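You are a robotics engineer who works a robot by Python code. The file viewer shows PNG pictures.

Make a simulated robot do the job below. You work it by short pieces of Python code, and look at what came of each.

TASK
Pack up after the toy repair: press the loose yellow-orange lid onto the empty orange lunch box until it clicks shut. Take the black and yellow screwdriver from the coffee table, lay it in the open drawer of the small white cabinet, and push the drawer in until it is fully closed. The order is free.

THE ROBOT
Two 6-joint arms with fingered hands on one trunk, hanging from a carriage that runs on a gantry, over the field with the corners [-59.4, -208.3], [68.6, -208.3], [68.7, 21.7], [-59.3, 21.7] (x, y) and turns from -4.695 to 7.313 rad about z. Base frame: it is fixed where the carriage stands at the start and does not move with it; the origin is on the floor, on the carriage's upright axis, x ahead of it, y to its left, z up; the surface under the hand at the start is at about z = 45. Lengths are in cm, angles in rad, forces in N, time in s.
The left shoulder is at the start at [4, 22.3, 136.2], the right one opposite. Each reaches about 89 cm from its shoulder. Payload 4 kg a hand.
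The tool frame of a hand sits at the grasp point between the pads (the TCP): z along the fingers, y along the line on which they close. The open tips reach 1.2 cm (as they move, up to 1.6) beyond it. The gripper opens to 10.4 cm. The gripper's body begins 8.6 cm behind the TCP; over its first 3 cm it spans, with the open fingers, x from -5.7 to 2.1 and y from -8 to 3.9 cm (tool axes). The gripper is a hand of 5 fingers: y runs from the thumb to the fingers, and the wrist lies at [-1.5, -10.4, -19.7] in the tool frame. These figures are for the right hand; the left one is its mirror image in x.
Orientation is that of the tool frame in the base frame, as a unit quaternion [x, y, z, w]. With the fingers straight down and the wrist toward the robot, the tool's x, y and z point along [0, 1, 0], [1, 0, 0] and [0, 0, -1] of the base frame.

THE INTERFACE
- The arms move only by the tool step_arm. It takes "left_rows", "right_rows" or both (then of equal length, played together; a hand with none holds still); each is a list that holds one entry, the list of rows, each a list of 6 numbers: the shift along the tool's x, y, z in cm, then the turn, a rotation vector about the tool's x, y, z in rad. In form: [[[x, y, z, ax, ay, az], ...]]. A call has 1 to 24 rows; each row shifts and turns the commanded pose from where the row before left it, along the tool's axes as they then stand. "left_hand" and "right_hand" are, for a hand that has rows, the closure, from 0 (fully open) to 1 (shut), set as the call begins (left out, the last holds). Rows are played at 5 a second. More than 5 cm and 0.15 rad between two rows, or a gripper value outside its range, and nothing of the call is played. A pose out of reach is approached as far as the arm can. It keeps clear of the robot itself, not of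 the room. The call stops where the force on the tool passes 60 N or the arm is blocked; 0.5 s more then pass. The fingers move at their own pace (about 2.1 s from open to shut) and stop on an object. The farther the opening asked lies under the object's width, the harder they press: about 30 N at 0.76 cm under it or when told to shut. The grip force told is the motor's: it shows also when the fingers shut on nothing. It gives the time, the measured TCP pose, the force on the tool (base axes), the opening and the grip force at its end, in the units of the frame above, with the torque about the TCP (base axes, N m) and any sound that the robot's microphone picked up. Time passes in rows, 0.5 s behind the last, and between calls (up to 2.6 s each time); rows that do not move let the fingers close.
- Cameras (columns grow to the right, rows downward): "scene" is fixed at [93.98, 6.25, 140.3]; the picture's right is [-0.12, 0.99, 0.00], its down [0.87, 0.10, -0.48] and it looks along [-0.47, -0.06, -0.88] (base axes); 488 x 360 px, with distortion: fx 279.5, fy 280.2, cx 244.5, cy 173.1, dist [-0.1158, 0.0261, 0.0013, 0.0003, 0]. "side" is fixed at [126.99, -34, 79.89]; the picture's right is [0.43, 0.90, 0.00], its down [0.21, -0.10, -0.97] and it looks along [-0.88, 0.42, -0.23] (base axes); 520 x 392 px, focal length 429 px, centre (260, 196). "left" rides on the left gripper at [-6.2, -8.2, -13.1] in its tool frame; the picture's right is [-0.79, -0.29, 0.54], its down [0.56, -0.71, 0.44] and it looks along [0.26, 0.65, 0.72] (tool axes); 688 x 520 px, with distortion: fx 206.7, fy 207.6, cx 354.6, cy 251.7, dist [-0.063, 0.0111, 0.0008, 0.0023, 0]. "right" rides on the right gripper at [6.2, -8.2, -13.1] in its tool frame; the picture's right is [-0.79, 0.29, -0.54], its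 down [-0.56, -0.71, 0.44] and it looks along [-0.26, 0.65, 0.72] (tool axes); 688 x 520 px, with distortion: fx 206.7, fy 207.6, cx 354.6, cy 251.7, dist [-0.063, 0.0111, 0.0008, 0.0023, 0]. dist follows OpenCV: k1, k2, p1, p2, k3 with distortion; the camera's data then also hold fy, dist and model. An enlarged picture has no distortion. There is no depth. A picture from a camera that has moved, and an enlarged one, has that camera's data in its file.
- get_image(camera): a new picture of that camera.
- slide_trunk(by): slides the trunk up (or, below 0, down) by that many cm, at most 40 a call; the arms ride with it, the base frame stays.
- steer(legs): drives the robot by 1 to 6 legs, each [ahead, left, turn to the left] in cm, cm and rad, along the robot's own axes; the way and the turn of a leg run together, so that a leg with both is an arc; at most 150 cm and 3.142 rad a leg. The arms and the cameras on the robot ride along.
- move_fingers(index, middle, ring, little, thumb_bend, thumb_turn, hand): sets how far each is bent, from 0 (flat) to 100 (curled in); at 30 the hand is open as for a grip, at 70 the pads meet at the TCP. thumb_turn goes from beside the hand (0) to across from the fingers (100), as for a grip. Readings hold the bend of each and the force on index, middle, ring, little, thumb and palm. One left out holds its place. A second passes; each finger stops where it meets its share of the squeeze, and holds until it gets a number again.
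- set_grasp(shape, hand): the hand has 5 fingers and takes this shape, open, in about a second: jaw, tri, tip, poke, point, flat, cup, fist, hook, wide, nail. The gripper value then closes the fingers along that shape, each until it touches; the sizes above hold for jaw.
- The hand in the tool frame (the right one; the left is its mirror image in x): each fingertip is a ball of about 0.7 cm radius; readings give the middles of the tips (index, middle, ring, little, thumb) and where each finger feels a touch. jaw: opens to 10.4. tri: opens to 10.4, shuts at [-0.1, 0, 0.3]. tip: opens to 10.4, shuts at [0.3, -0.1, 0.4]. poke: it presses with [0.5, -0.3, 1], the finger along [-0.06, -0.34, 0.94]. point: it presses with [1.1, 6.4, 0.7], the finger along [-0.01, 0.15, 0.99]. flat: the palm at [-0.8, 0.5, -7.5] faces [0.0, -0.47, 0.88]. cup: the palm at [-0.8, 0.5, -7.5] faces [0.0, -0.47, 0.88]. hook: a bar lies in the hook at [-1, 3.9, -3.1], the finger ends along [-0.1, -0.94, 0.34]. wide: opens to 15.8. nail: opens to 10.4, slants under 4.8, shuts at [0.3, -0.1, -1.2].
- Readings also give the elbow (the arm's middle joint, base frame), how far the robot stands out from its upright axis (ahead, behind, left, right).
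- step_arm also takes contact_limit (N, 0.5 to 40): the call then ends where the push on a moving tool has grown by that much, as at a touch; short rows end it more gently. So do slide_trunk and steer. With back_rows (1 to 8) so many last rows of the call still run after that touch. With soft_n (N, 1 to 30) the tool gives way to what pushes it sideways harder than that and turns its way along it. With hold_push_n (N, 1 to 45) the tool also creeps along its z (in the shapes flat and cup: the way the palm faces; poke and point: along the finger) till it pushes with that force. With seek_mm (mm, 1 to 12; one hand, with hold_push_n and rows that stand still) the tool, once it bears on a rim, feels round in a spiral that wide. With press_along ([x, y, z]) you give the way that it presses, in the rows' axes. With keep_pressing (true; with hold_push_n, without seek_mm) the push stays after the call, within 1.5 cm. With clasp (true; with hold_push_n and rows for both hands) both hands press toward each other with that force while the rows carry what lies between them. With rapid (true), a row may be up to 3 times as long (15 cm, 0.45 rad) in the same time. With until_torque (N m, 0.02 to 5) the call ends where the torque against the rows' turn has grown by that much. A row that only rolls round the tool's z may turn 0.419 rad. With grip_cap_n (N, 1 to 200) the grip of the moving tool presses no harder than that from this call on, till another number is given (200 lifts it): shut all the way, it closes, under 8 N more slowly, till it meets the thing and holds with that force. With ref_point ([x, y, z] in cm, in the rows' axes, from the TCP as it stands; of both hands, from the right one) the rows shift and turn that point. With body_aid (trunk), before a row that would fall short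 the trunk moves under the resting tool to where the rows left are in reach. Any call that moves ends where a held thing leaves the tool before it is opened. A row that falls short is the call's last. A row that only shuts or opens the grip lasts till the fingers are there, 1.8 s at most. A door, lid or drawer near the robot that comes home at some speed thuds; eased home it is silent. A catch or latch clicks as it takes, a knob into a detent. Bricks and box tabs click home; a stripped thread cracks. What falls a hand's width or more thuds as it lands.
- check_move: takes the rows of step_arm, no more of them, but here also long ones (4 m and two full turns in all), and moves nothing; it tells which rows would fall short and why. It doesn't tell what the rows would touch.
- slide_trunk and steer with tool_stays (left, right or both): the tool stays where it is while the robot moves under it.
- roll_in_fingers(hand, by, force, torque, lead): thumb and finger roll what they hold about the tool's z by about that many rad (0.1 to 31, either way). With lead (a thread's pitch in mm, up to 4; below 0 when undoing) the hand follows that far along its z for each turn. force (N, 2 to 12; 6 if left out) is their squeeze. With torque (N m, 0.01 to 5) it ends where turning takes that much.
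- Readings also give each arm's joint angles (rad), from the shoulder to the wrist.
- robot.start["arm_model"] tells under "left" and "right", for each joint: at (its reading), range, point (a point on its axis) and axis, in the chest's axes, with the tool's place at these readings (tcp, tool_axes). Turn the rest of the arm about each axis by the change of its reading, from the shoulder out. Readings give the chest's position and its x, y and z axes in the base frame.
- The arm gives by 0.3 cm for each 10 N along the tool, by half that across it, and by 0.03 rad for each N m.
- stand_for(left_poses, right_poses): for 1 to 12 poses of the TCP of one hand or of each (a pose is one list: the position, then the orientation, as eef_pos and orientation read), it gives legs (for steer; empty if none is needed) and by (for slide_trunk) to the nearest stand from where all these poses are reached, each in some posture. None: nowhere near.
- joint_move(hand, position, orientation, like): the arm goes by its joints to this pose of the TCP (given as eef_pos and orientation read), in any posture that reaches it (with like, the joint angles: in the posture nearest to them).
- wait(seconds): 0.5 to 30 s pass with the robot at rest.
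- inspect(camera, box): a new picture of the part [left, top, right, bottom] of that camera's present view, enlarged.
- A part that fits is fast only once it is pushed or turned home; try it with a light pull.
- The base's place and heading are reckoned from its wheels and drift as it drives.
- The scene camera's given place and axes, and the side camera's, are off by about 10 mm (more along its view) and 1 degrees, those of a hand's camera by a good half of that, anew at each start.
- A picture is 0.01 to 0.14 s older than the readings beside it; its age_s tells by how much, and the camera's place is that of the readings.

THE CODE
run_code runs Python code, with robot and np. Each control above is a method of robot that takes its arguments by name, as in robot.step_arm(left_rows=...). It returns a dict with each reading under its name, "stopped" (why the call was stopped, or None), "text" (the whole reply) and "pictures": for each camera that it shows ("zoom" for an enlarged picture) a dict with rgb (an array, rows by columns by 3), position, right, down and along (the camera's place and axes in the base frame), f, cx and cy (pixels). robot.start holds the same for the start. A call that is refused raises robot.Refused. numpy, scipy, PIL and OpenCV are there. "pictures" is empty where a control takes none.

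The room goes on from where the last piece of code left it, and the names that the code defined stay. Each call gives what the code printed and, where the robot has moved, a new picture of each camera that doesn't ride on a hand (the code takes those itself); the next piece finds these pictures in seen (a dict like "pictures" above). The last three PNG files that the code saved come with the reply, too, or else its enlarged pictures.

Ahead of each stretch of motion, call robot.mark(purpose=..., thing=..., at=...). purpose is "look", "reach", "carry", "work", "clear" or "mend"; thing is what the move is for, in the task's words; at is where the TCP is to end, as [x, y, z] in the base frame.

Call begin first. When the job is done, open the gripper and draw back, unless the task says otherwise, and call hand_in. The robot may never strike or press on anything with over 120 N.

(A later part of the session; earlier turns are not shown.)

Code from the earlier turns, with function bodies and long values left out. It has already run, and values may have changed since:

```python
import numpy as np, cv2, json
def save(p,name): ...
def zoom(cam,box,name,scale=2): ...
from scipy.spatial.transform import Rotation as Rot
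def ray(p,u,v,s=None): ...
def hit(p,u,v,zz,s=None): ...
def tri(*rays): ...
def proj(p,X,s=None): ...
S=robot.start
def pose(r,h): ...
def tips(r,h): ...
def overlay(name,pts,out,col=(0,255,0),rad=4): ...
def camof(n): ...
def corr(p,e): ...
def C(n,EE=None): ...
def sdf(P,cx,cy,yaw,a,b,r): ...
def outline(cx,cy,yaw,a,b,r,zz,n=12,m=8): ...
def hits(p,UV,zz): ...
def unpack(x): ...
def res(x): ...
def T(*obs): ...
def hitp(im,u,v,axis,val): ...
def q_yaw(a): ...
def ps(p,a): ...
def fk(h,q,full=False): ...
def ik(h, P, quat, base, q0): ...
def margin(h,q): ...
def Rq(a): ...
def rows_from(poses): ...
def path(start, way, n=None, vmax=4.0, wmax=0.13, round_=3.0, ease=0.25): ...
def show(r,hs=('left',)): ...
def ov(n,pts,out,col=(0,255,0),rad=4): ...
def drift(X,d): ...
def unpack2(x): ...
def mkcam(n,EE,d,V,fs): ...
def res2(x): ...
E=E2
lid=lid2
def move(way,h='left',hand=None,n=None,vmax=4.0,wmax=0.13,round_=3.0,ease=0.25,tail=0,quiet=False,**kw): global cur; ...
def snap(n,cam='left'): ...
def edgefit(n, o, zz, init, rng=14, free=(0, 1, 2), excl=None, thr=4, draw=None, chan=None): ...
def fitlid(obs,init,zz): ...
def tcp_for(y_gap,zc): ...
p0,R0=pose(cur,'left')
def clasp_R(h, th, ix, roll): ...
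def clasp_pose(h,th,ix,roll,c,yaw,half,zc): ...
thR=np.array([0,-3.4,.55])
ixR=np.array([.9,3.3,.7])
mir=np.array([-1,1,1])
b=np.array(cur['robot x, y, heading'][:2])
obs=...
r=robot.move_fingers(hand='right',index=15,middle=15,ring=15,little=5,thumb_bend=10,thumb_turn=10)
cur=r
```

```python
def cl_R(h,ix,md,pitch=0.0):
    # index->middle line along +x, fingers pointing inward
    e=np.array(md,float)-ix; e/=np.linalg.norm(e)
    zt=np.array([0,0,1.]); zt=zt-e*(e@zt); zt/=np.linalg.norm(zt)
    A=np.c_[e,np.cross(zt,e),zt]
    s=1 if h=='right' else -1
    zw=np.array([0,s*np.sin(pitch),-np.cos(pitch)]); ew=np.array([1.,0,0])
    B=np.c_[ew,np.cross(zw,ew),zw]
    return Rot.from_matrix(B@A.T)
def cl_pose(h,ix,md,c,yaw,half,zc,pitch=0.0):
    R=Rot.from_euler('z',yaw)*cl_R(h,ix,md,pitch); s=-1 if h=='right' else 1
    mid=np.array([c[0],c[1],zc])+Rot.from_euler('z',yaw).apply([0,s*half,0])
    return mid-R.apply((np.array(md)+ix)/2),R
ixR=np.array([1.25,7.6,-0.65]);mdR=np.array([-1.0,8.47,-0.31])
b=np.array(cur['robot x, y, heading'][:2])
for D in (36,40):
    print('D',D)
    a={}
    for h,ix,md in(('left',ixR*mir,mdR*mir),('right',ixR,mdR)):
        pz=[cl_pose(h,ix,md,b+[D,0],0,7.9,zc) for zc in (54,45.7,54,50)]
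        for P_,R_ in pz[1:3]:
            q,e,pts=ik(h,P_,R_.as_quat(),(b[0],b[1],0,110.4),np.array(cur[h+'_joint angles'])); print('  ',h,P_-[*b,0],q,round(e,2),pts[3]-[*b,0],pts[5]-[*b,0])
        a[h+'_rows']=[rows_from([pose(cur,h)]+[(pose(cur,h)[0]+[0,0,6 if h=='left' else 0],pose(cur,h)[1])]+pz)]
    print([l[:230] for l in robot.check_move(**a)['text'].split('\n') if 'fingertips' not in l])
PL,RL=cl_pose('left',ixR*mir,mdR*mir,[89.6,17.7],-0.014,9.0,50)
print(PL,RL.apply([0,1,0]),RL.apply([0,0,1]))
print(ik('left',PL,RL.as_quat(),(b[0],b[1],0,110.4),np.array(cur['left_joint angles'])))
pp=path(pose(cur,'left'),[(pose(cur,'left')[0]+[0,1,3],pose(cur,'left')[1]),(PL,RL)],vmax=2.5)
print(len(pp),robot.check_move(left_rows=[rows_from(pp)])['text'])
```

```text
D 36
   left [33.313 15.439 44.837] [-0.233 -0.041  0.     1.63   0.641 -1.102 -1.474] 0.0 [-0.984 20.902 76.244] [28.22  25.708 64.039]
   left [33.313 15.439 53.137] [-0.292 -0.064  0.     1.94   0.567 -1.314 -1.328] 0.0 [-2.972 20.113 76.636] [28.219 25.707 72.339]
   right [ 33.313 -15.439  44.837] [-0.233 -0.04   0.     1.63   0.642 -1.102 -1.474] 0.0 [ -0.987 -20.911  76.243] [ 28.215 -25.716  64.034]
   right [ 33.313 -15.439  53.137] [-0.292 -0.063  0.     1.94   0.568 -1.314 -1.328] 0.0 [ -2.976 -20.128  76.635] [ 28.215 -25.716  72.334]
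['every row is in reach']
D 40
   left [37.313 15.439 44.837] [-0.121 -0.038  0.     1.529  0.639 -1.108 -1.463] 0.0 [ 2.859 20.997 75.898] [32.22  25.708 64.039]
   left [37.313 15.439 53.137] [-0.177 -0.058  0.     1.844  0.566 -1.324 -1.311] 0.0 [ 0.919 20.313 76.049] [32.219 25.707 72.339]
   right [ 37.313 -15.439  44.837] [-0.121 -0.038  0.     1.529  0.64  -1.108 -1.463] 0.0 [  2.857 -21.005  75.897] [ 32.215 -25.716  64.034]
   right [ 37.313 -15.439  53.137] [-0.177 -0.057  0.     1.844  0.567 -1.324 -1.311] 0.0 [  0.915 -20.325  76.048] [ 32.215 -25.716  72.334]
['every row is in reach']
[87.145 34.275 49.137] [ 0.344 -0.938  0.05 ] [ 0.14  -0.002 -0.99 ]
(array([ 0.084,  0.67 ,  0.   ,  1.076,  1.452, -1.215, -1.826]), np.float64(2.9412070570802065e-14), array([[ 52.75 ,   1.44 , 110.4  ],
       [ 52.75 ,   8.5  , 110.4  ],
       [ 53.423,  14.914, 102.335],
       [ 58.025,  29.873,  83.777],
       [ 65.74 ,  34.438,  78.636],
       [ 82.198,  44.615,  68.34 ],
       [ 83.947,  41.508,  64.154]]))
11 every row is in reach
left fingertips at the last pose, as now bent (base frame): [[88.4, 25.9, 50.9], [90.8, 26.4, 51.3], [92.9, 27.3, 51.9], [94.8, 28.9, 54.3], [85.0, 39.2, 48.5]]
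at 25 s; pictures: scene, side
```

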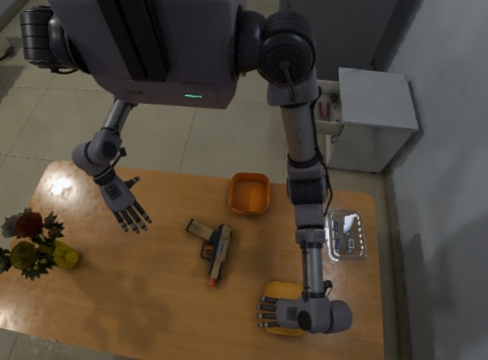

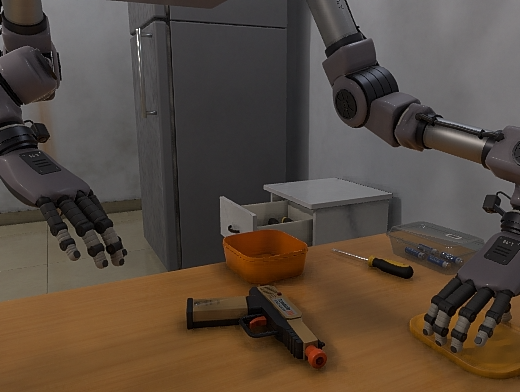

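```python
robot.mark(purpose='mend',thing='yellow-orange lid',at=[float(v) for v in PL])
p0,R0=pose(cur,'left')
r=move([(p0+[0,1,3],R0),(PL,RL)],vmax=2.5,round_=2)
r=robot.move_fingers(hand='left',index=15,middle=15,ring=15,little=5,thumb_bend=10,thumb_turn=45); cur=r
r=robot.steer(legs=[[4.85,31.5,0]],tool_stays='left'); cur=r; show(r,('left','right'))
print(tips(cur,'left'),tips(cur,'right'))
```

```text
10 rows
stopped: None | t 27.2 | base [48.75, -13.8, 0.001] chest [48.72, -14.23, 110.37]
left {'eef_pos': [87.05, 34.1, 49.0], 'orientation': [0.982, 0.175, 0.071, 0.012], 'wrist_force': [-0.4, 0.0, -0.7], 'torque': [-0.03, 0.01, 0.02], 'grip_width': 12.52, 'grasp_force': 0.0, 'shape': 'fingers', 'bend': [13.0, 14.0, 11.0, 0.0, 32.0, 96.0], 'finger forces': [0.1, 0.1, 0.0, 0.0, 0.0, 0.0], 'fingertips': [[-1.38, 8.36, -1.61], [1.11, 8.6, -1.67], [3.36, 8.52, -1.9], [5.96, 7.83, -3.97], [-0.33, -5.55, 0.32]], 'joint angles': [0.082, 0.674, 0.0, 1.073, 1.456, -1.211, -1.833], 'elbow': [57.91, 29.6, 83.71]}
left joints allow a turn about the tool's z of [1.396, -4.363]
stopped: None | t 35.3 | base [53.86, 17.27, -0.003] chest [53.46, 17.05, 110.43]
left {'eef_pos': [87.01, 33.82, 49.02], 'orientation': [0.982, 0.177, 0.071, 0.012], 'wrist_force': [-1.1, 0.2, 1.2], 'torque': [-0.02, 0.01, 0.0], 'grip_width': 14.6, 'grasp_force': 0.1, 'shape': 'fingers', 'bend': [16.0, 15.0, 15.0, 2.0, 14.0, 43.0], 'finger forces': [0.0, 0.1, 0.0, 0.0, 0.0, 0.1], 'fingertips': [[-1.24, 7.95, -0.8], [0.98, 8.42, -0.32], [3.3, 8.04, -0.87], [5.81, 7.21, -3.41], [-7.65, -6.73, -3.3]], 'joint angles': [-0.265, -0.005, 0.0, 1.794, 0.639, -1.211, -1.4], 'elbow': [51.44, 39.12, 76.68]}
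right {'eef_pos': [71.41, -2.16, 58.9], 'orientation': [0.38, 0.925, -0.002, 0.0], 'wrist_force': [0.2, -0.4, -0.2], 'torque': [0.02, 0.0, 0.02], 'grip_width': 15.61, 'grasp_force': 0.1, 'shape': 'fingers', 'bend': [15.0, 15.0, 15.0, 6.0, 1.0, 10.0], 'finger forces': [0.0, 0.0, 0.0, 0.1, 0.0, 0.1], 'fingertips': [[1.29, 7.91, -0.77], [-1.0, 8.47, -0.31], [-3.28, 8.0, -0.79], [-5.89, 7.18, -3.3], [10.36, -4.85, -7.49]], 'joint angles': [-0.826, -0.019, 0.0, 2.393, 0.48, -1.138, -0.915], 'elbow': [34.45, -4.72, 84.68]}
[[88.493 25.936 50.031]
 [90.783 26.271 49.879]
 [92.724 27.436 50.718]
 [94.4   29.086 53.53 ]
 [77.116 37.451 50.925]] [[76.054  4.375 59.639]
 [78.076  3.162 59.18 ]
 [79.368  1.227 59.665]
 [80.651 -1.182 62.182]
 [60.644  1.701 66.392]]
at 35 s; pictures: scene, side
```

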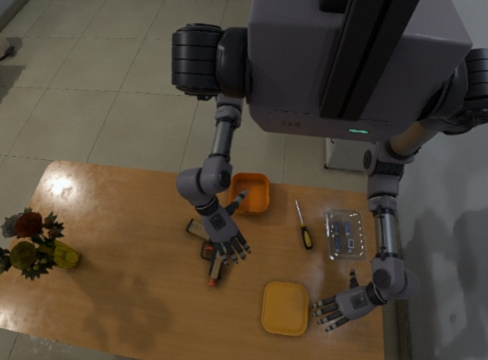

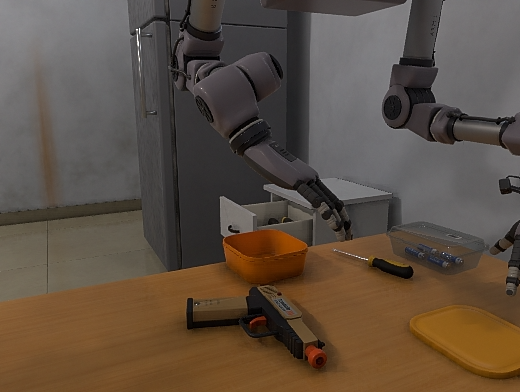

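```python
S3=cur
zoom('scene',[255,272,360,345],'c1_sc.png'); ov('c1_sc.png',tips(cur,'left'),'c1_sc.png')
zoom('left',[280,170,480,380],'c1_L.png')
ov('c1_L.png',outline(89.58,17.70,-0.014,*lid[3:7]),'c1_L.png',rad=2)
zoom('side',[290,180,400,270],'c1_sd.png'); ov('c1_sd.png',tips(cur,'right'),'c1_sd.png')
FT={h:np.array(cur[h+'_fingertips']) for h in('left','right')}
for h in FT:
    P_,R_=cl_pose(h,FT[h][0],FT[h][1],[89.6,17.7],-0.014,7.9,45.75)
    q,e,pts=ik(h,P_,R_.as_quat(),(53.86,17.27,0,110.4),np.array(cur[h+'_joint angles']))
    print(h,P_,'\n',P_+R_.apply(FT[h]),q,pts[5])
```

```text
c1_sc.png 4.35 times; it has an f, cx and cy of its own 1216.7 -46.5 -434.3 (360, 488, 3)
c1_L.png 2.38 times; it has an f, cx and cy of its own 492.0 281.0 199.5 (516, 688, 3)
c1_sd.png 4.36 times; it has an f, cx and cy of its own 1867.6 -110.2 69.7 (392, 520, 3)
left [88.405 33.653 44.878] 
 [[88.551 25.615 45.75 ]
 [90.87  25.583 45.75 ]
 [92.912 26.407 46.742]
 [94.639 27.715 49.699]
 [79.107 38.783 46.269]] [-0.186 -0.003  0.     1.594  0.699 -1.162 -1.653] [83.793 44.232 64.033]
right [87.71   1.835 44.874] 
 [[88.289  9.818 45.75 ]
 [90.69   9.784 45.75 ]
 [92.648  8.758 46.624]
 [94.445  7.317 49.536]
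 [75.237 -0.241 50.078]] [-0.214 -0.034  0.     1.616  0.662 -1.134 -1.599] [82.78  -8.593 64.034]
at 35 s; pictures: c1_sc.png, c1_L.png, c1_sd.png
```

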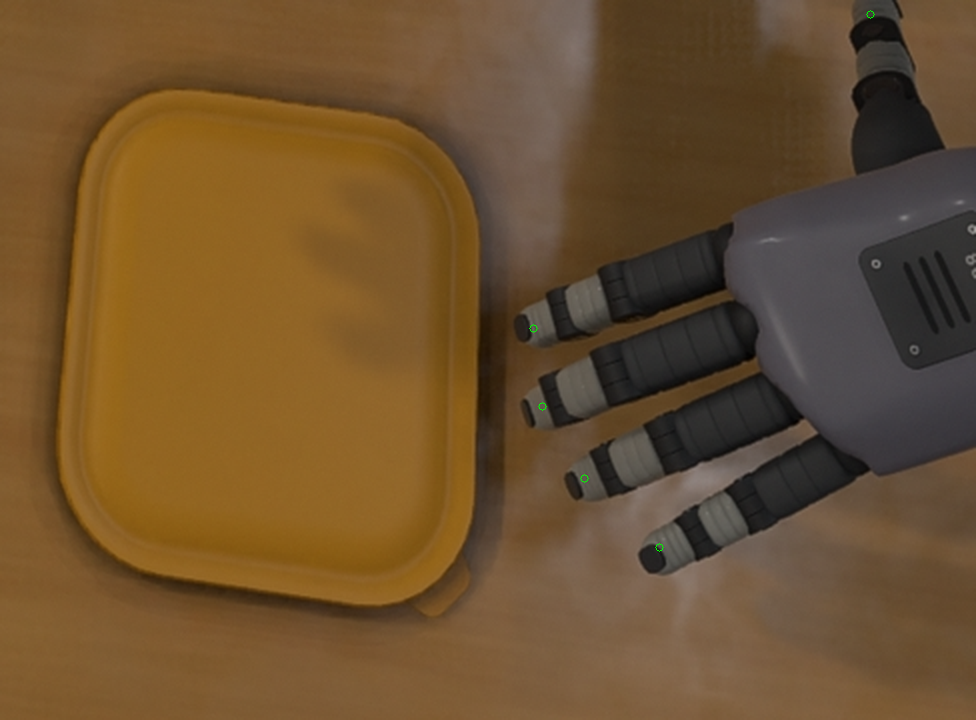

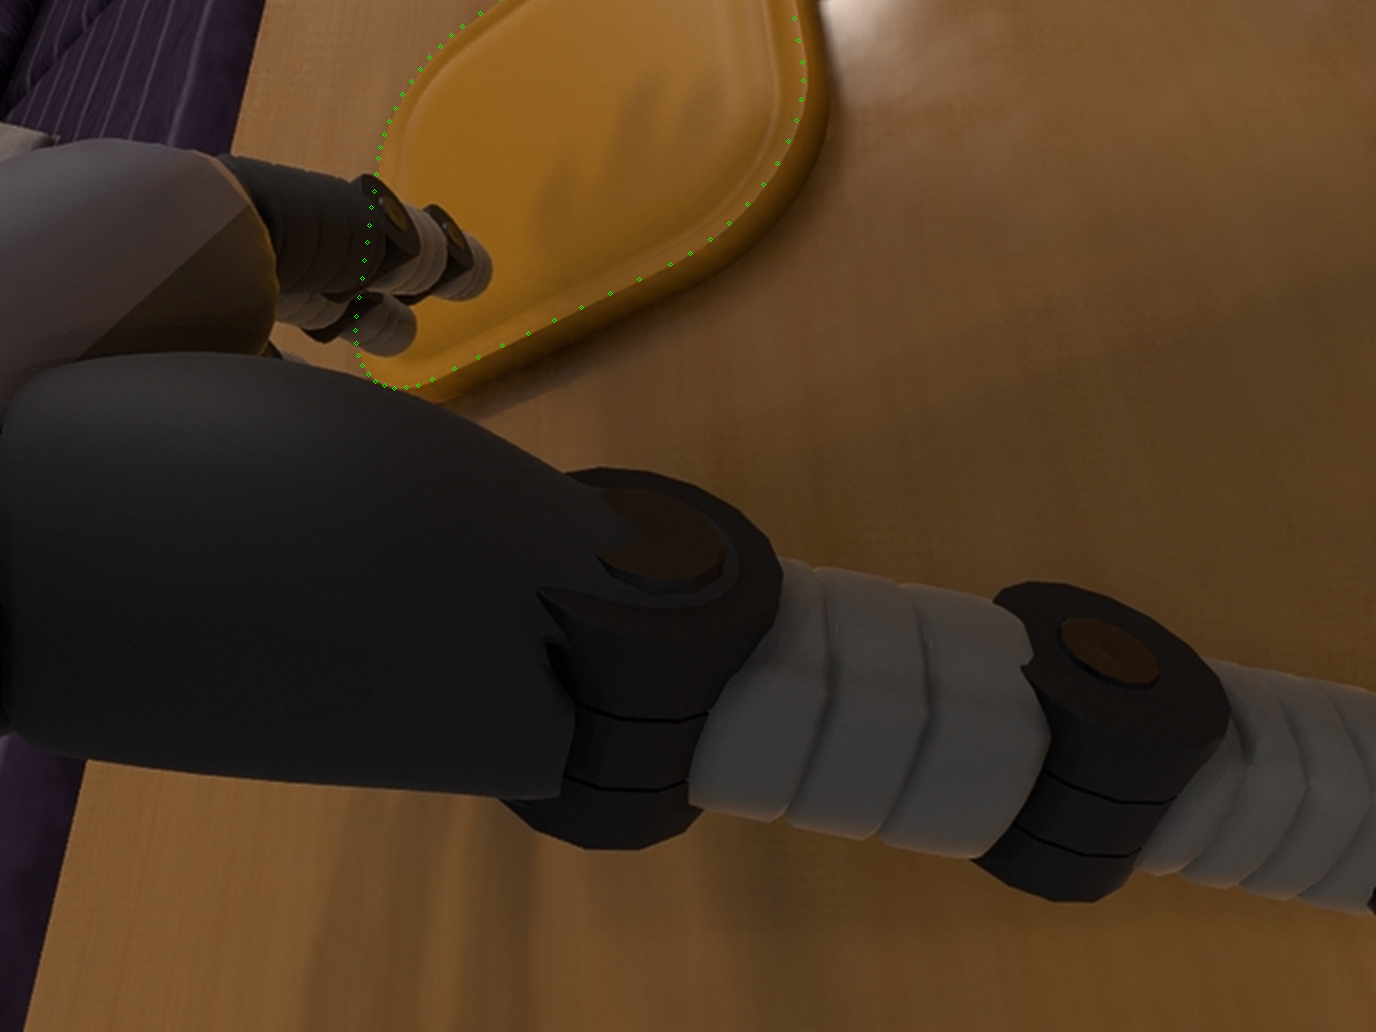

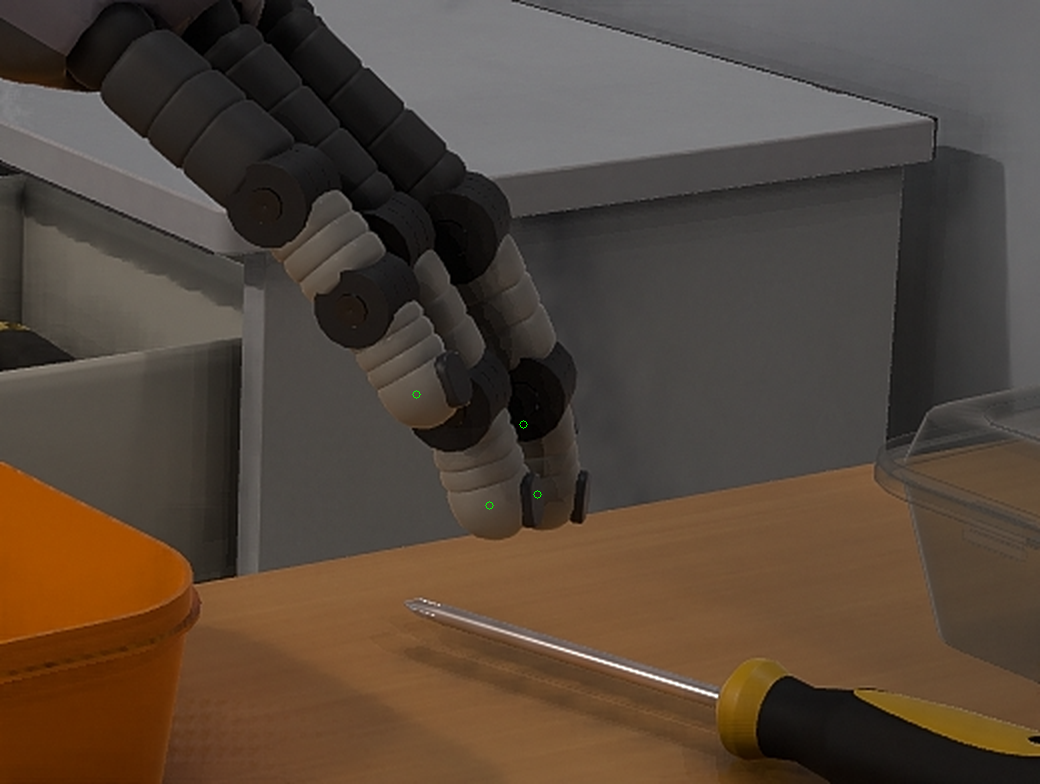

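```python
sc=corr(seen['scene'],E['scene']); sc['scale']=1
print('clear box',[hit(sc,u,v,50) for u,v in[(326,212),(360,211),(330,259),(366,259)]])
print('clear rim',T(('sd_sc',666,240),('sd_sd',603,120)))
for pitch in (-0.12,-0.18):
  for h,ft in (('left',FT['right']*mir),('right',FT['right'])):
    P_,R_=cl_pose(h,FT[h][0],FT[h][1],[89.6,17.7],-0.014,8.1,45.75,pitch)
    q,e,pts=ik(h,P_,R_.as_quat(),(53.86,17.27,0,110.4),np.array(cur[h+'_joint angles']))
    print(h,P_,'thumb',P_+R_.apply(ft[4]),q,pts[5])
```

```text
clear box [array([57.507, 29.504, 50.   ]), array([55.832, 41.598, 50.   ]), array([73.576, 30.762, 50.   ]), array([72.43 , 42.665, 50.   ])]
clear rim (array([57.723, 29.519, 49.81 ]), [0.19865589166415631, 0.198655891664169])
left [88.408 33.899 45.846] thumb [75.989 36.053 51.143] [-0.203 -0.078  0.     1.653  0.492 -1.187 -1.618] [83.763 42.11  66.122]
right [87.706  1.588 45.837] thumb [75.243  0.151 51.273] [-0.229 -0.112  0.     1.67   0.452 -1.161 -1.566] [82.809 -6.471 66.115]
left [88.408 33.879 46.33 ] thumb [75.984 35.711 51.737] [-0.209 -0.122  0.     1.673  0.386 -1.198 -1.61 ] [83.746 40.86  67.058]
right [87.707  1.607 46.319] thumb [75.248  0.499 51.841] [-0.233 -0.157  0.     1.687  0.346 -1.171 -1.559] [82.827 -5.221 67.048]
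at 35 s; pictures: none, as the robot has not moved
```

```python
print('gun edge',[hitp('gun_sc',u,v,2,48) for u,v in[(645,190),(610,310),(585,420),(545,590)]])
def move2(wl,wr,n=None,tail=0,vmax=3.0,wmax=0.12,round_=2.0,ease=0.3,**kw):
    global cur
    if n is None: n=max(len(path(pose(cur,h),w,vmax=vmax,wmax=wmax,ease=ease))-1 for h,w in(('left',wl),('right',wr)))
    a={h+'_rows':[rows_from(path(pose(cur,h),w,n=n,vmax=vmax,wmax=wmax,round_=round_,ease=ease))+[[0.]*6]*tail] for h,w in(('left',wl),('right',wr))}
    r=robot.step_arm(**a,**kw); cur=r; print(n,'rows'); show(r,('left','right')); return r
LC=[89.58,17.70]; LY=-0.014; PITCH=0.13
def CP(h,half,zc): return cl_pose(h,FT[h][0],FT[h][1],LC,LY,half,zc,PITCH)
robot.mark(purpose='mend',thing='yellow-orange lid',at=[float(v) for v in CP('left',8.7,46.1)[0]])
r=robot.move_fingers(hand='left',thumb_turn=15); cur=r
r=move2([CP('left',8.9,48.5),CP('left',8.75,46.1)],[CP('right',9.2,51.5),CP('right',8.75,46.1)],tail=1)
print(tips(cur,'left'),tips(cur,'right'))
zoom('scene',[225,255,345,345],'c2_sc.png'); ov('c2_sc.png',np.r_[tips(cur,'left'),tips(cur,'right')],'c2_sc.png')
zoom('side',[360,270,520,390],'c2_sd.png'); ov('c2_sd.png',np.r_[tips(cur,'left'),tips(cur,'right')],'c2_sd.png')
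```

```text
gun edge [array([68.254, -1.968, 48.   ]), array([73.031, -2.633, 48.   ]), array([77.189, -2.953, 48.   ]), array([83.291, -3.472, 48.   ])]
12 rows
stopped: None | t 39.7 | base [53.86, 17.28, -0.003] chest [53.47, 17.06, 110.43]
left {'eef_pos': [88.51, 34.43, 44.2], 'orientation': [0.987, 0.104, 0.095, 0.076], 'wrist_force': [-0.2, -0.2, -0.3], 'torque': [-0.02, -0.03, -0.03], 'grip_width': 14.89, 'grasp_force': 0.1, 'shape': 'fingers', 'bend': [16.0, 15.0, 15.0, 1.0, 28.0, 14.0], 'finger forces': [0.0, 0.0, 0.1, 0.0, 0.1, 0.0], 'fingertips': [[-1.24, 7.95, -0.8], [0.98, 8.42, -0.32], [3.3, 8.04, -0.87], [6.0, 7.31, -3.41], [-10.34, -4.77, -6.46]], 'joint angles': [-0.147, 0.101, 0.0, 1.499, 0.958, -1.148, -1.717], 'elbow': [55.43, 42.86, 76.07]}
right {'eef_pos': [87.65, 1.09, 44.23], 'orientation': [0.133, 0.985, 0.075, 0.085], 'wrist_force': [-0.3, -0.4, -0.3], 'torque': [-0.01, -0.03, 0.01], 'grip_width': 15.61, 'grasp_force': 0.0, 'shape': 'fingers', 'bend': [15.0, 15.0, 15.0, 6.0, 1.0, 10.0], 'finger forces': [0.1, 0.0, 0.0, 0.0, 0.0, 0.0], 'fingertips': [[1.29, 7.91, -0.77], [-1.0, 8.47, -0.31], [-3.28, 8.0, -0.79], [-5.89, 7.18, -3.3], [10.36, -4.85, -7.49]], 'joint angles': [-0.185, 0.061, 0.0, 1.539, 0.908, -1.117, -1.651], 'elbow': [54.55, -7.36, 76.12]}
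left joints allow a turn about the tool's z of [1.571, -1.222]
right joints allow a turn about the tool's z of [1.047, -1.571]
[[88.674 26.576 46.113]
 [90.993 26.547 46.109]
 [93.037 27.495 46.976]
 [94.974 29.126 49.781]
 [76.356 37.611 47.883]] [[88.25   8.889 46.137]
 [90.652  8.852 46.121]
 [92.611  7.718 46.845]
 [94.417  5.906 49.536]
 [75.195 -1.626 49.175]]
c2_sc.png 3.64 times; it has an f, cx and cy of its own 1017.2 87.5 -300.3 (360, 488, 3)
c2_sd.png 3.25 times; it has an f, cx and cy of its own 1393.6 -325.0 -239.5 (392, 520, 3)
at 40 s; pictures: scene, side, c2_sc.png, c2_sd.png
```

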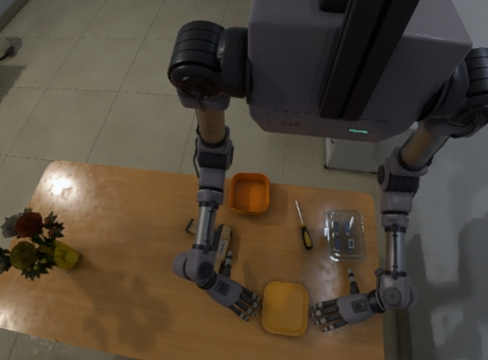

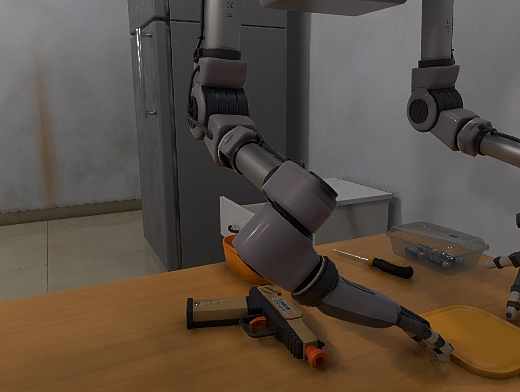

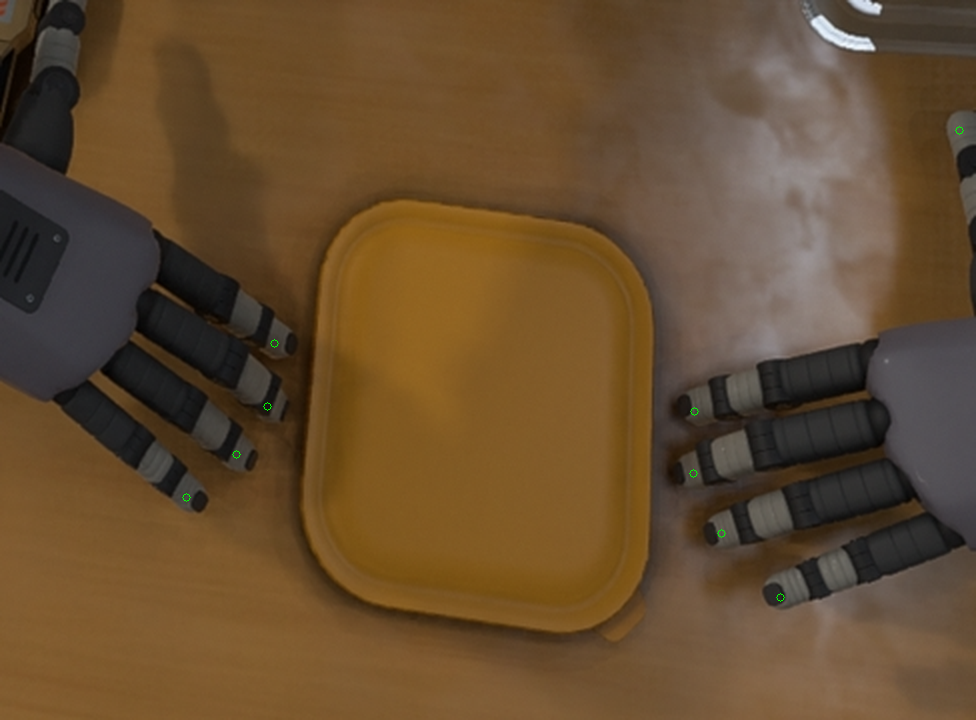

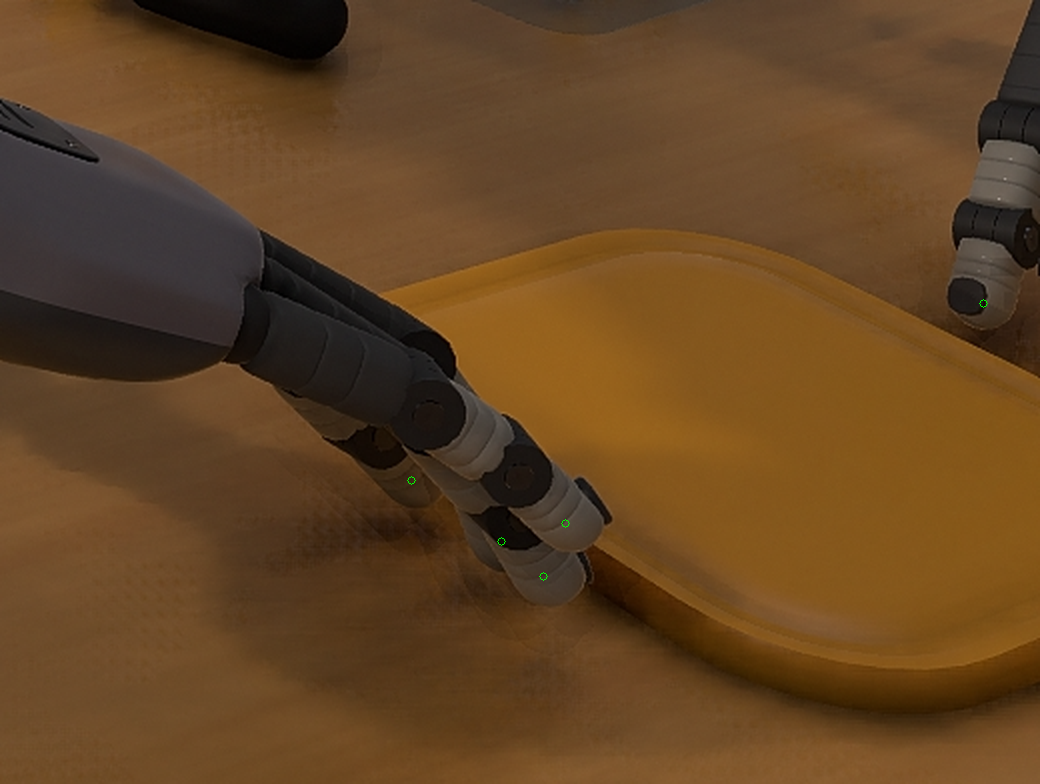

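```python
robot.mark(purpose='mend',thing='yellow-orange lid',at=[88.5,33.6,43.9])
pl_,Rl_=pose(cur,'left'); pr_,Rr_=pose(cur,'right')
r=move2([(pl_+[0,-0.7,-0.3],Rl_)],[(pr_+[0,0.7,-0.3],Rr_)],n=3,ease=0.3)
def refpt(X):
    p,R=pose(cur,'right'); return [float(v) for v in R.inv().apply(np.array(X)-p)]
Z=[[0.]*6]
r=robot.step_arm(left_rows=[Z*5],right_rows=[Z*5],clasp=True,hold_push_n=6,ref_point=refpt([89.58,17.7,45.6])); cur=r; show(r,('left','right')); print(r['text'][-600:])
print(tips(cur,'left'),tips(cur,'right'))
zoom('scene',[235,272,335,345],'c3_sc.png')
zoom('side',[400,290,520,385],'c3_sd.png')
```

```text
3 rows
stopped: None | t 40.7 | base [53.86, 17.28, -0.003] chest [53.46, 17.06, 110.43]
left {'eef_pos': [88.51, 33.84, 43.99], 'orientation': [0.987, 0.103, 0.093, 0.076], 'wrist_force': [0.2, -0.2, 1.1], 'torque': [-0.01, 0.01, -0.01], 'grip_width': 15.41, 'grasp_force': 0.0, 'shape': 'fingers', 'bend': [16.0, 15.0, 15.0, 3.0, 6.0, 14.0], 'finger forces': [0.0, 0.0, 0.1, 0.0, 0.1, 0.0], 'fingertips': [[-1.24, 7.95, -0.8], [0.98, 8.42, -0.32], [3.3, 8.04, -0.87], [5.87, 7.24, -3.13], [-10.21, -5.23, -6.79]], 'joint angles': [-0.143, 0.086, 0.0, 1.489, 0.944, -1.145, -1.723], 'elbow': [55.66, 41.98, 75.87]}
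right {'eef_pos': [87.73, 1.85, 44.09], 'orientation': [0.133, 0.985, 0.075, 0.085], 'wrist_force': [-0.3, 0.0, 0.2], 'torque': [0.02, 0.02, 0.0], 'grip_width': 15.61, 'grasp_force': 0.1, 'shape': 'fingers', 'bend': [15.0, 15.0, 15.0, 6.0, 1.0, 10.0], 'finger forces': [0.1, 0.1, 0.0, 0.1, 0.0, 0.0], 'fingertips': [[1.29, 7.91, -0.77], [-1.0, 8.47, -0.31], [-3.28, 8.0, -0.79], [-5.89, 7.18, -3.3], [10.36, -4.85, -7.49]], 'joint angles': [-0.18, 0.04, 0.0, 1.529, 0.89, -1.114, -1.656], 'elbow': [54.3, -6.43, 75.93]}
left joints allow a turn about the tool's z of [1.571, -1.222]
right joints allow a turn about the tool's z of [1.047, -1.571]
stopped: None | t 42.2 | base [53.86, 17.28, -0.003] chest [53.46, 17.05, 110.43]
left {'eef_pos': [88.43, 33.51, 43.99], 'orientation': [0.987, 0.104, 0.095, 0.077], 'wrist_force': [0.4, 7.2, 0.4], 'mean force': [0.11, 4.63, 1.1], 'torque': [-0.17, 0.06, 0.09], 'grip_width': 15.4, 'grasp_force': 3.7, 'shape': 'fingers', 'bend': [16.0, 16.0, 15.0, 3.0, 0.0, 14.0], 'finger forces': [4.0, 3.1, 0.0, 0.0, 0.0, 0.0], 'fingertips': [[-1.29, 7.72, -0.63], [0.97, 8.34, -0.23], [3.3, 8.04, -0.87], [5.92, 7.27, -3.31], [-10.25, -5.29, -6.76]], 'touch': [[-1.7, 8.34, -0.4], [0.6, 8.9, 0.29], None, None, None], 'joint angles': [-0.145, 0.08, 0.0, 1.491, 0.942, -1.141, -1.721], 'elbow': [55.46, 41.96, 76.04]}
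right {'eef_pos': [87.67, 1.95, 43.96], 'orientation': [0.133, 0.985, 0.075, 0.085], 'wrist_force': [-1.2, -7.3, -0.7], 'mean force': [-0.49, -4.51, 0.97], 'torque': [0.13, 0.0, -0.03], 'grip_width': 15.61, 'grasp_force': 3.4, 'shape': 'fingers', 'bend': [15.0, 15.0, 15.0, 6.0, 1.0, 10.0], 'finger forces': [5.9, 0.9, 0.0, 0.0, 0.1, 0.0], 'fingertips': [[1.29, 7.91, -0.77], [-1.0, 8.47, -0.31], [-3.28, 8.0, -0.79], [-5.89, 7.18, -3.3], [10.36, -4.85, -7.49]], 'touch': [[1.69, 8.55, -0.49], [-0.54, 9.18, 0.23], None, None, None], 'joint angles': [-0.18, 0.037, 0.0, 1.527, 0.887, -1.112, -1.658], 'elbow': [54.31, -6.53, 76.11]}
left joints allow a turn about the tool's z of [1.571, -1.222]
right joints allow a turn about the tool's z of [1.047, -1.571]
], [-3.28, 8.0, -0.79], [-5.89, 7.18, -3.3], [10.36, -4.85, -7.49]]
right_touch: [[1.69, 8.55, -0.49], [-0.54, 9.18, 0.23], -, -, -]
right_joint angles: [-0.18, 0.037, 0.0, 1.527, 0.887, -1.112, -1.658]
right_elbow: [54.31, -6.53, 76.11]
left joints allow a turn about the tool's z of: [1.571, -1.222]
right joints allow a turn about the tool's z of: [1.047, -1.571]
trunk travel left (down, up): [-27.7, 52.3]
robot x, y, heading: [53.86, 17.28, -0.003]
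stands out: [42.2, 9.4, 35.2, 33.6]
chest position: [53.46, 17.05, 110.43]
chest axes: [[1.0, 0.0023, 0.0], [-0.0023, 1.0, 0.0], [0.0, 0.0, 1.0]]
[[88.535 25.848 45.706]
 [90.905 25.693 45.812]
 [92.955 26.58  46.781]
 [94.828 28.223 49.465]
 [76.202 37.262 47.881]] [[88.27   9.749 45.867]
 [90.672  9.712 45.851]
 [92.631  8.578 46.575]
 [94.437  6.766 49.266]
 [75.215 -0.766 48.905]]
c3_sc.png 4.45 times; it has an f, cx and cy of its own 1242.4 53.8 -444.4 (360, 488, 3)
c3_sd.png 4.13 times; it has an f, cx and cy of its own 1769.3 -552.8 -387.9 (392, 520, 3)
at 42 s; pictures: scene, side, c3_sc.png, c3_sd.png
```

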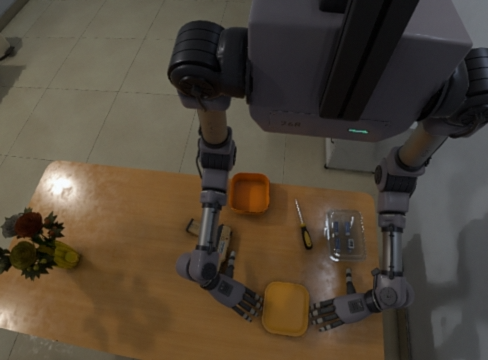

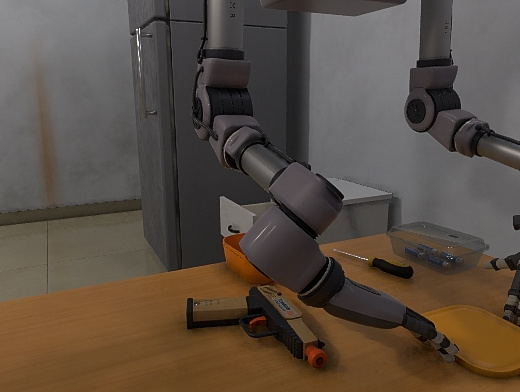

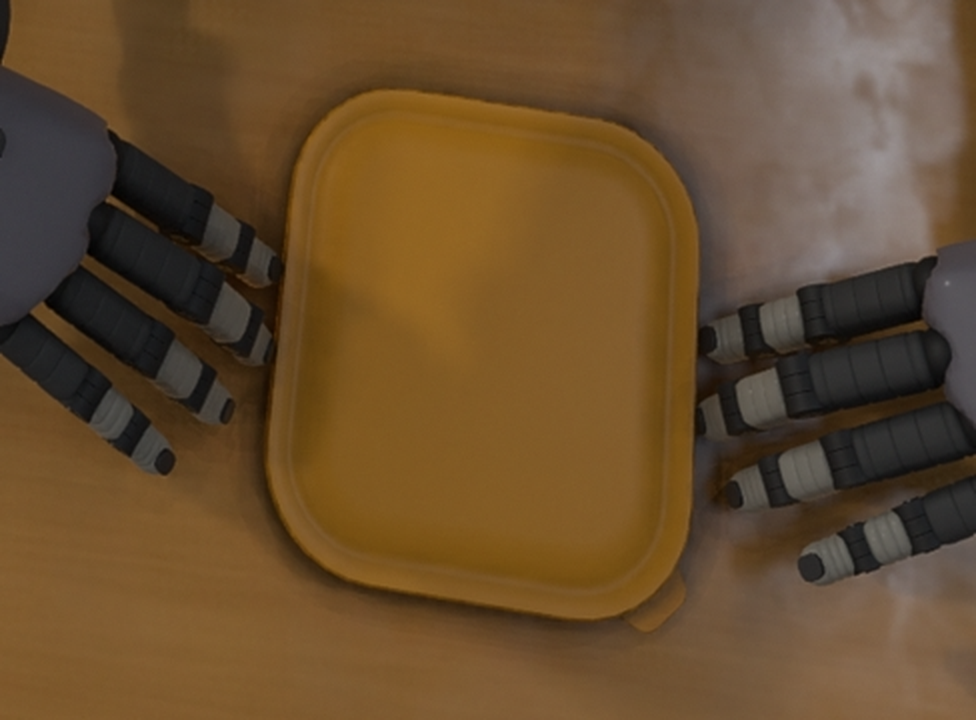

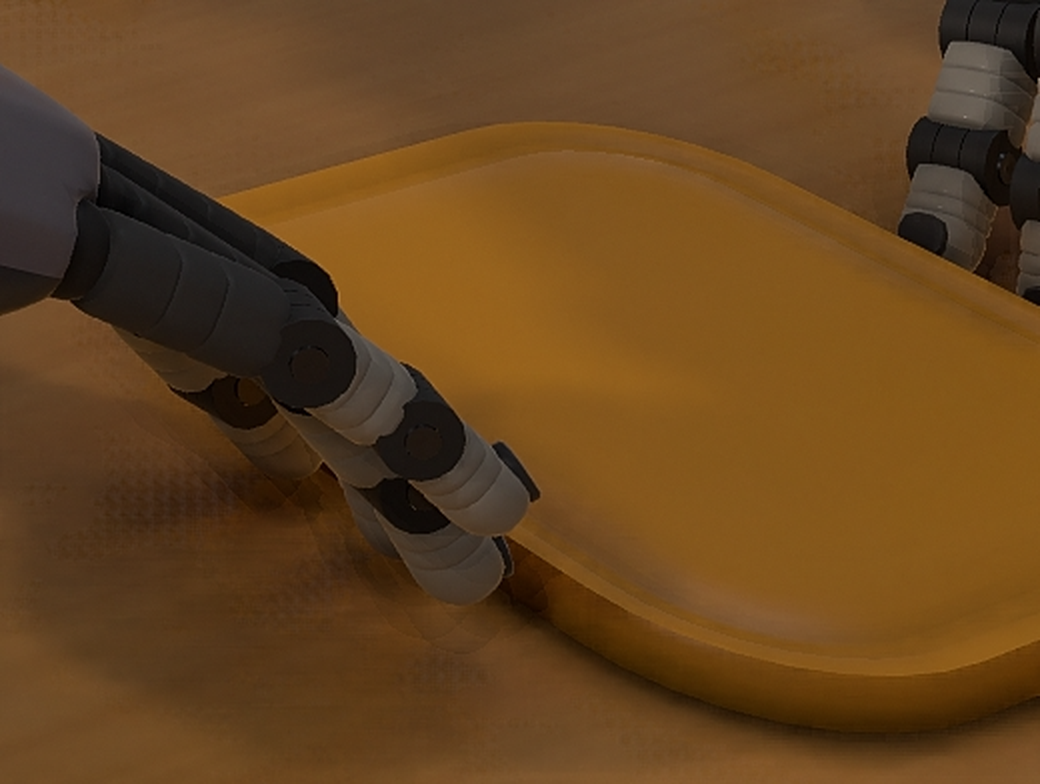

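```python
def touches(r,h):
    p,R=pose(r,h); return [None if t is None else np.round(p+R.apply(t),2).tolist() for t in r.get(h+'_touch',[None]*5)[:2]]
print(touches(cur,'left'),touches(cur,'right'))
def lidmid():
    return (tips(cur,'left')[:2].mean(0)+tips(cur,'right')[:2].mean(0))/2
def cmove(ds,F=6,n=None,vmax=1.5,tail=0,ease=0.3,**kw):
    global cur
    a={}
    for h in('left','right'):
        p,R=pose(cur,h); pp=path((p,R),[(p+np.array(d),R) for d in ds],n=n,vmax=vmax,ease=ease,round_=1.0)
        a[h+'_rows']=[rows_from(pp)+Z*tail]
    r=robot.step_arm(**a,clasp=True,hold_push_n=F,ref_point=refpt(lidmid()),**kw); cur=r; brief(r); return r
def brief(r):
    print('stopped',r['stopped'],'t',r['clock'],'base',r['robot x, y, heading'],'chest z',r['chest position'][2])
    for h in('left','right'):
        print(' ',h,r[h+'_eef_pos'],'F',r[h+'_wrist_force'],r.get(h+'_mean force'),'fing',r[h+'_finger forces'],'touch',touches(r,h),'tips',np.round(tips(r,h)[:2],2).tolist())
    for k in r:
        if 'sound' in k or 'heard' in k: print(k,r[k])
    for l in r['text'].split('\n'):
        if any(w in l for w in('sound','click','thud','heard','clasp','squeez')): print('>>',l)
robot.mark(purpose='carry',thing='yellow-orange lid',at=[52.0,18.2,52.2])
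r=cmove([[0,0,2.0]],n=5)
held=r['stopped'] is None and sum(r['left_finger forces'][:2])>3 and sum(r['right_finger forces'][:2])>3
zoom('side',[400,270,520,375],'c4_sd.png')
```

```text
[[88.31, 25.13, 45.52], [90.76, 25.0, 45.34]] [[88.1, 10.5, 45.64], [90.51, 10.58, 45.38]]
stopped None t 43.7 base [53.86, 17.28, -0.003] chest z 110.43
  left [88.53, 33.5, 45.83] F [0.2, 6.1, 0.4] None fing [0.2, 5.7, 0.1, 0.0, 0.0, 0.0] touch [None, [90.73, 25.22, 47.48]] tips [[88.64, 26.17, 47.39], [91.04, 25.97, 47.43]]
  right [87.86, 2.23, 45.94] F [0.2, -5.6, 0.0] None fing [0.3, 5.6, 0.0, 0.1, 0.0, 0.0] touch [[88.21, 10.81, 47.55], [90.7, 10.68, 47.57]] tips [[88.41, 9.84, 47.74], [90.88, 9.97, 48.05]]
c4_sd.png 3.73 times; it has an f, cx and cy of its own 1600.8 -450.7 -276.3 (392, 520, 3)
at 44 s; pictures: scene, side, c4_sd.png
```

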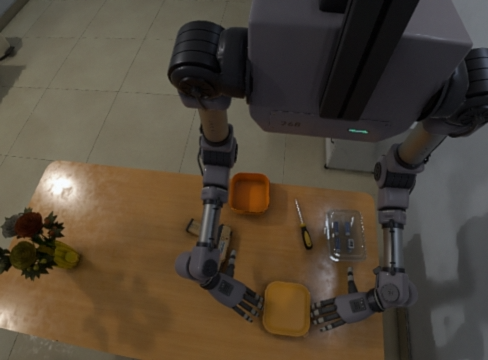

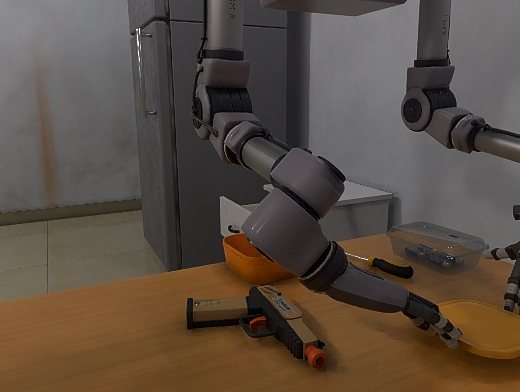

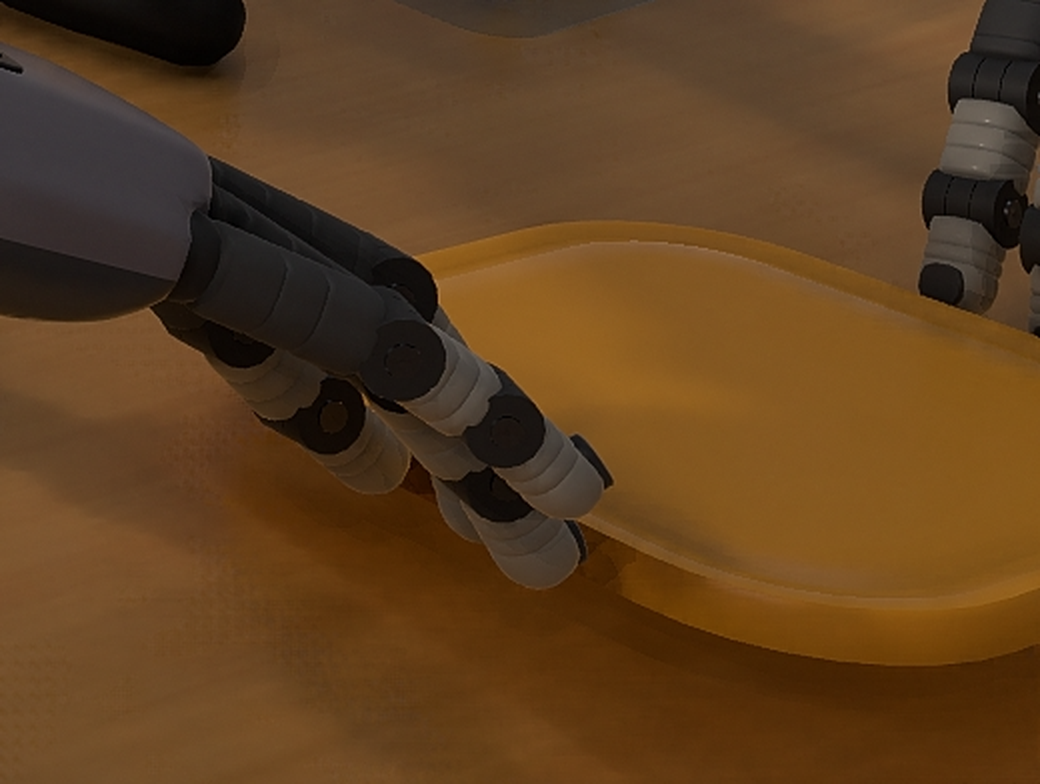

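```python
show(cur,('left','right'))
zoom('scene',[235,272,335,345],'c4_sc.png')
zoom('left',[250,120,480,320],'c4_L.png')
zoom('right',[210,120,440,320],'c4_R.png')
```

```text
stopped: None | t 43.7 | base [53.86, 17.28, -0.003] chest [53.46, 17.06, 110.43]
left {'eef_pos': [88.53, 33.5, 45.83], 'orientation': [0.987, 0.107, 0.096, 0.075], 'wrist_force': [0.2, 6.1, 0.4], 'torque': [-0.04, 0.01, 0.11], 'grip_width': 15.28, 'grasp_force': 3.1, 'shape': 'fingers', 'bend': [19.0, 17.0, 15.0, 3.0, 0.0, 14.0], 'finger forces': [0.2, 5.7, 0.1, 0.0, 0.0, 0.0], 'fingertips': [[-1.28, 7.36, -0.56], [0.99, 8.04, -0.08], [3.3, 8.04, -0.87], [5.92, 7.27, -3.31], [-10.25, -5.29, -6.76]], 'touch': [None, [0.53, 8.71, -0.09], None, None, None], 'joint angles': [-0.175, 0.077, 0.0, 1.583, 0.913, -1.176, -1.663], 'elbow': [54.56, 41.9, 75.94]}
right {'eef_pos': [87.86, 2.23, 45.94], 'orientation': [0.135, 0.984, 0.074, 0.085], 'wrist_force': [0.2, -5.6, 0.0], 'torque': [0.09, 0.02, -0.16], 'grip_width': 15.55, 'grasp_force': 3.1, 'shape': 'fingers', 'bend': [15.0, 15.0, 15.0, 6.0, 1.0, 10.0], 'finger forces': [0.3, 5.6, 0.0, 0.1, 0.0, 0.0], 'fingertips': [[1.33, 7.69, -0.72], [-1.02, 8.49, -0.54], [-3.28, 8.0, -0.79], [-5.89, 7.18, -3.3], [10.36, -4.85, -7.49]], 'touch': [[1.82, 8.53, -0.45], [-0.58, 9.04, -0.02], None, None, None], 'joint angles': [-0.206, 0.03, 0.0, 1.616, 0.855, -1.15, -1.6], 'elbow': [53.4, -6.01, 76.22]}
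left joints allow a turn about the tool's z of [1.571, -1.222]
right joints allow a turn about the tool's z of [0.873, -1.396]
c4_sc.png 4.45 times; it has an f, cx and cy of its own 1242.4 53.8 -444.4 (360, 488, 3)
c4_L.png 2.49 times; it has an f, cx and cy of its own 515.5 317.8 342.0 (516, 688, 3)
c4_R.png 2.46 times; it has an f, cx and cy of its own 508.4 424.7 342.2 (516, 688, 3)
at 44 s; pictures: c4_sc.png, c4_L.png, c4_R.png
```

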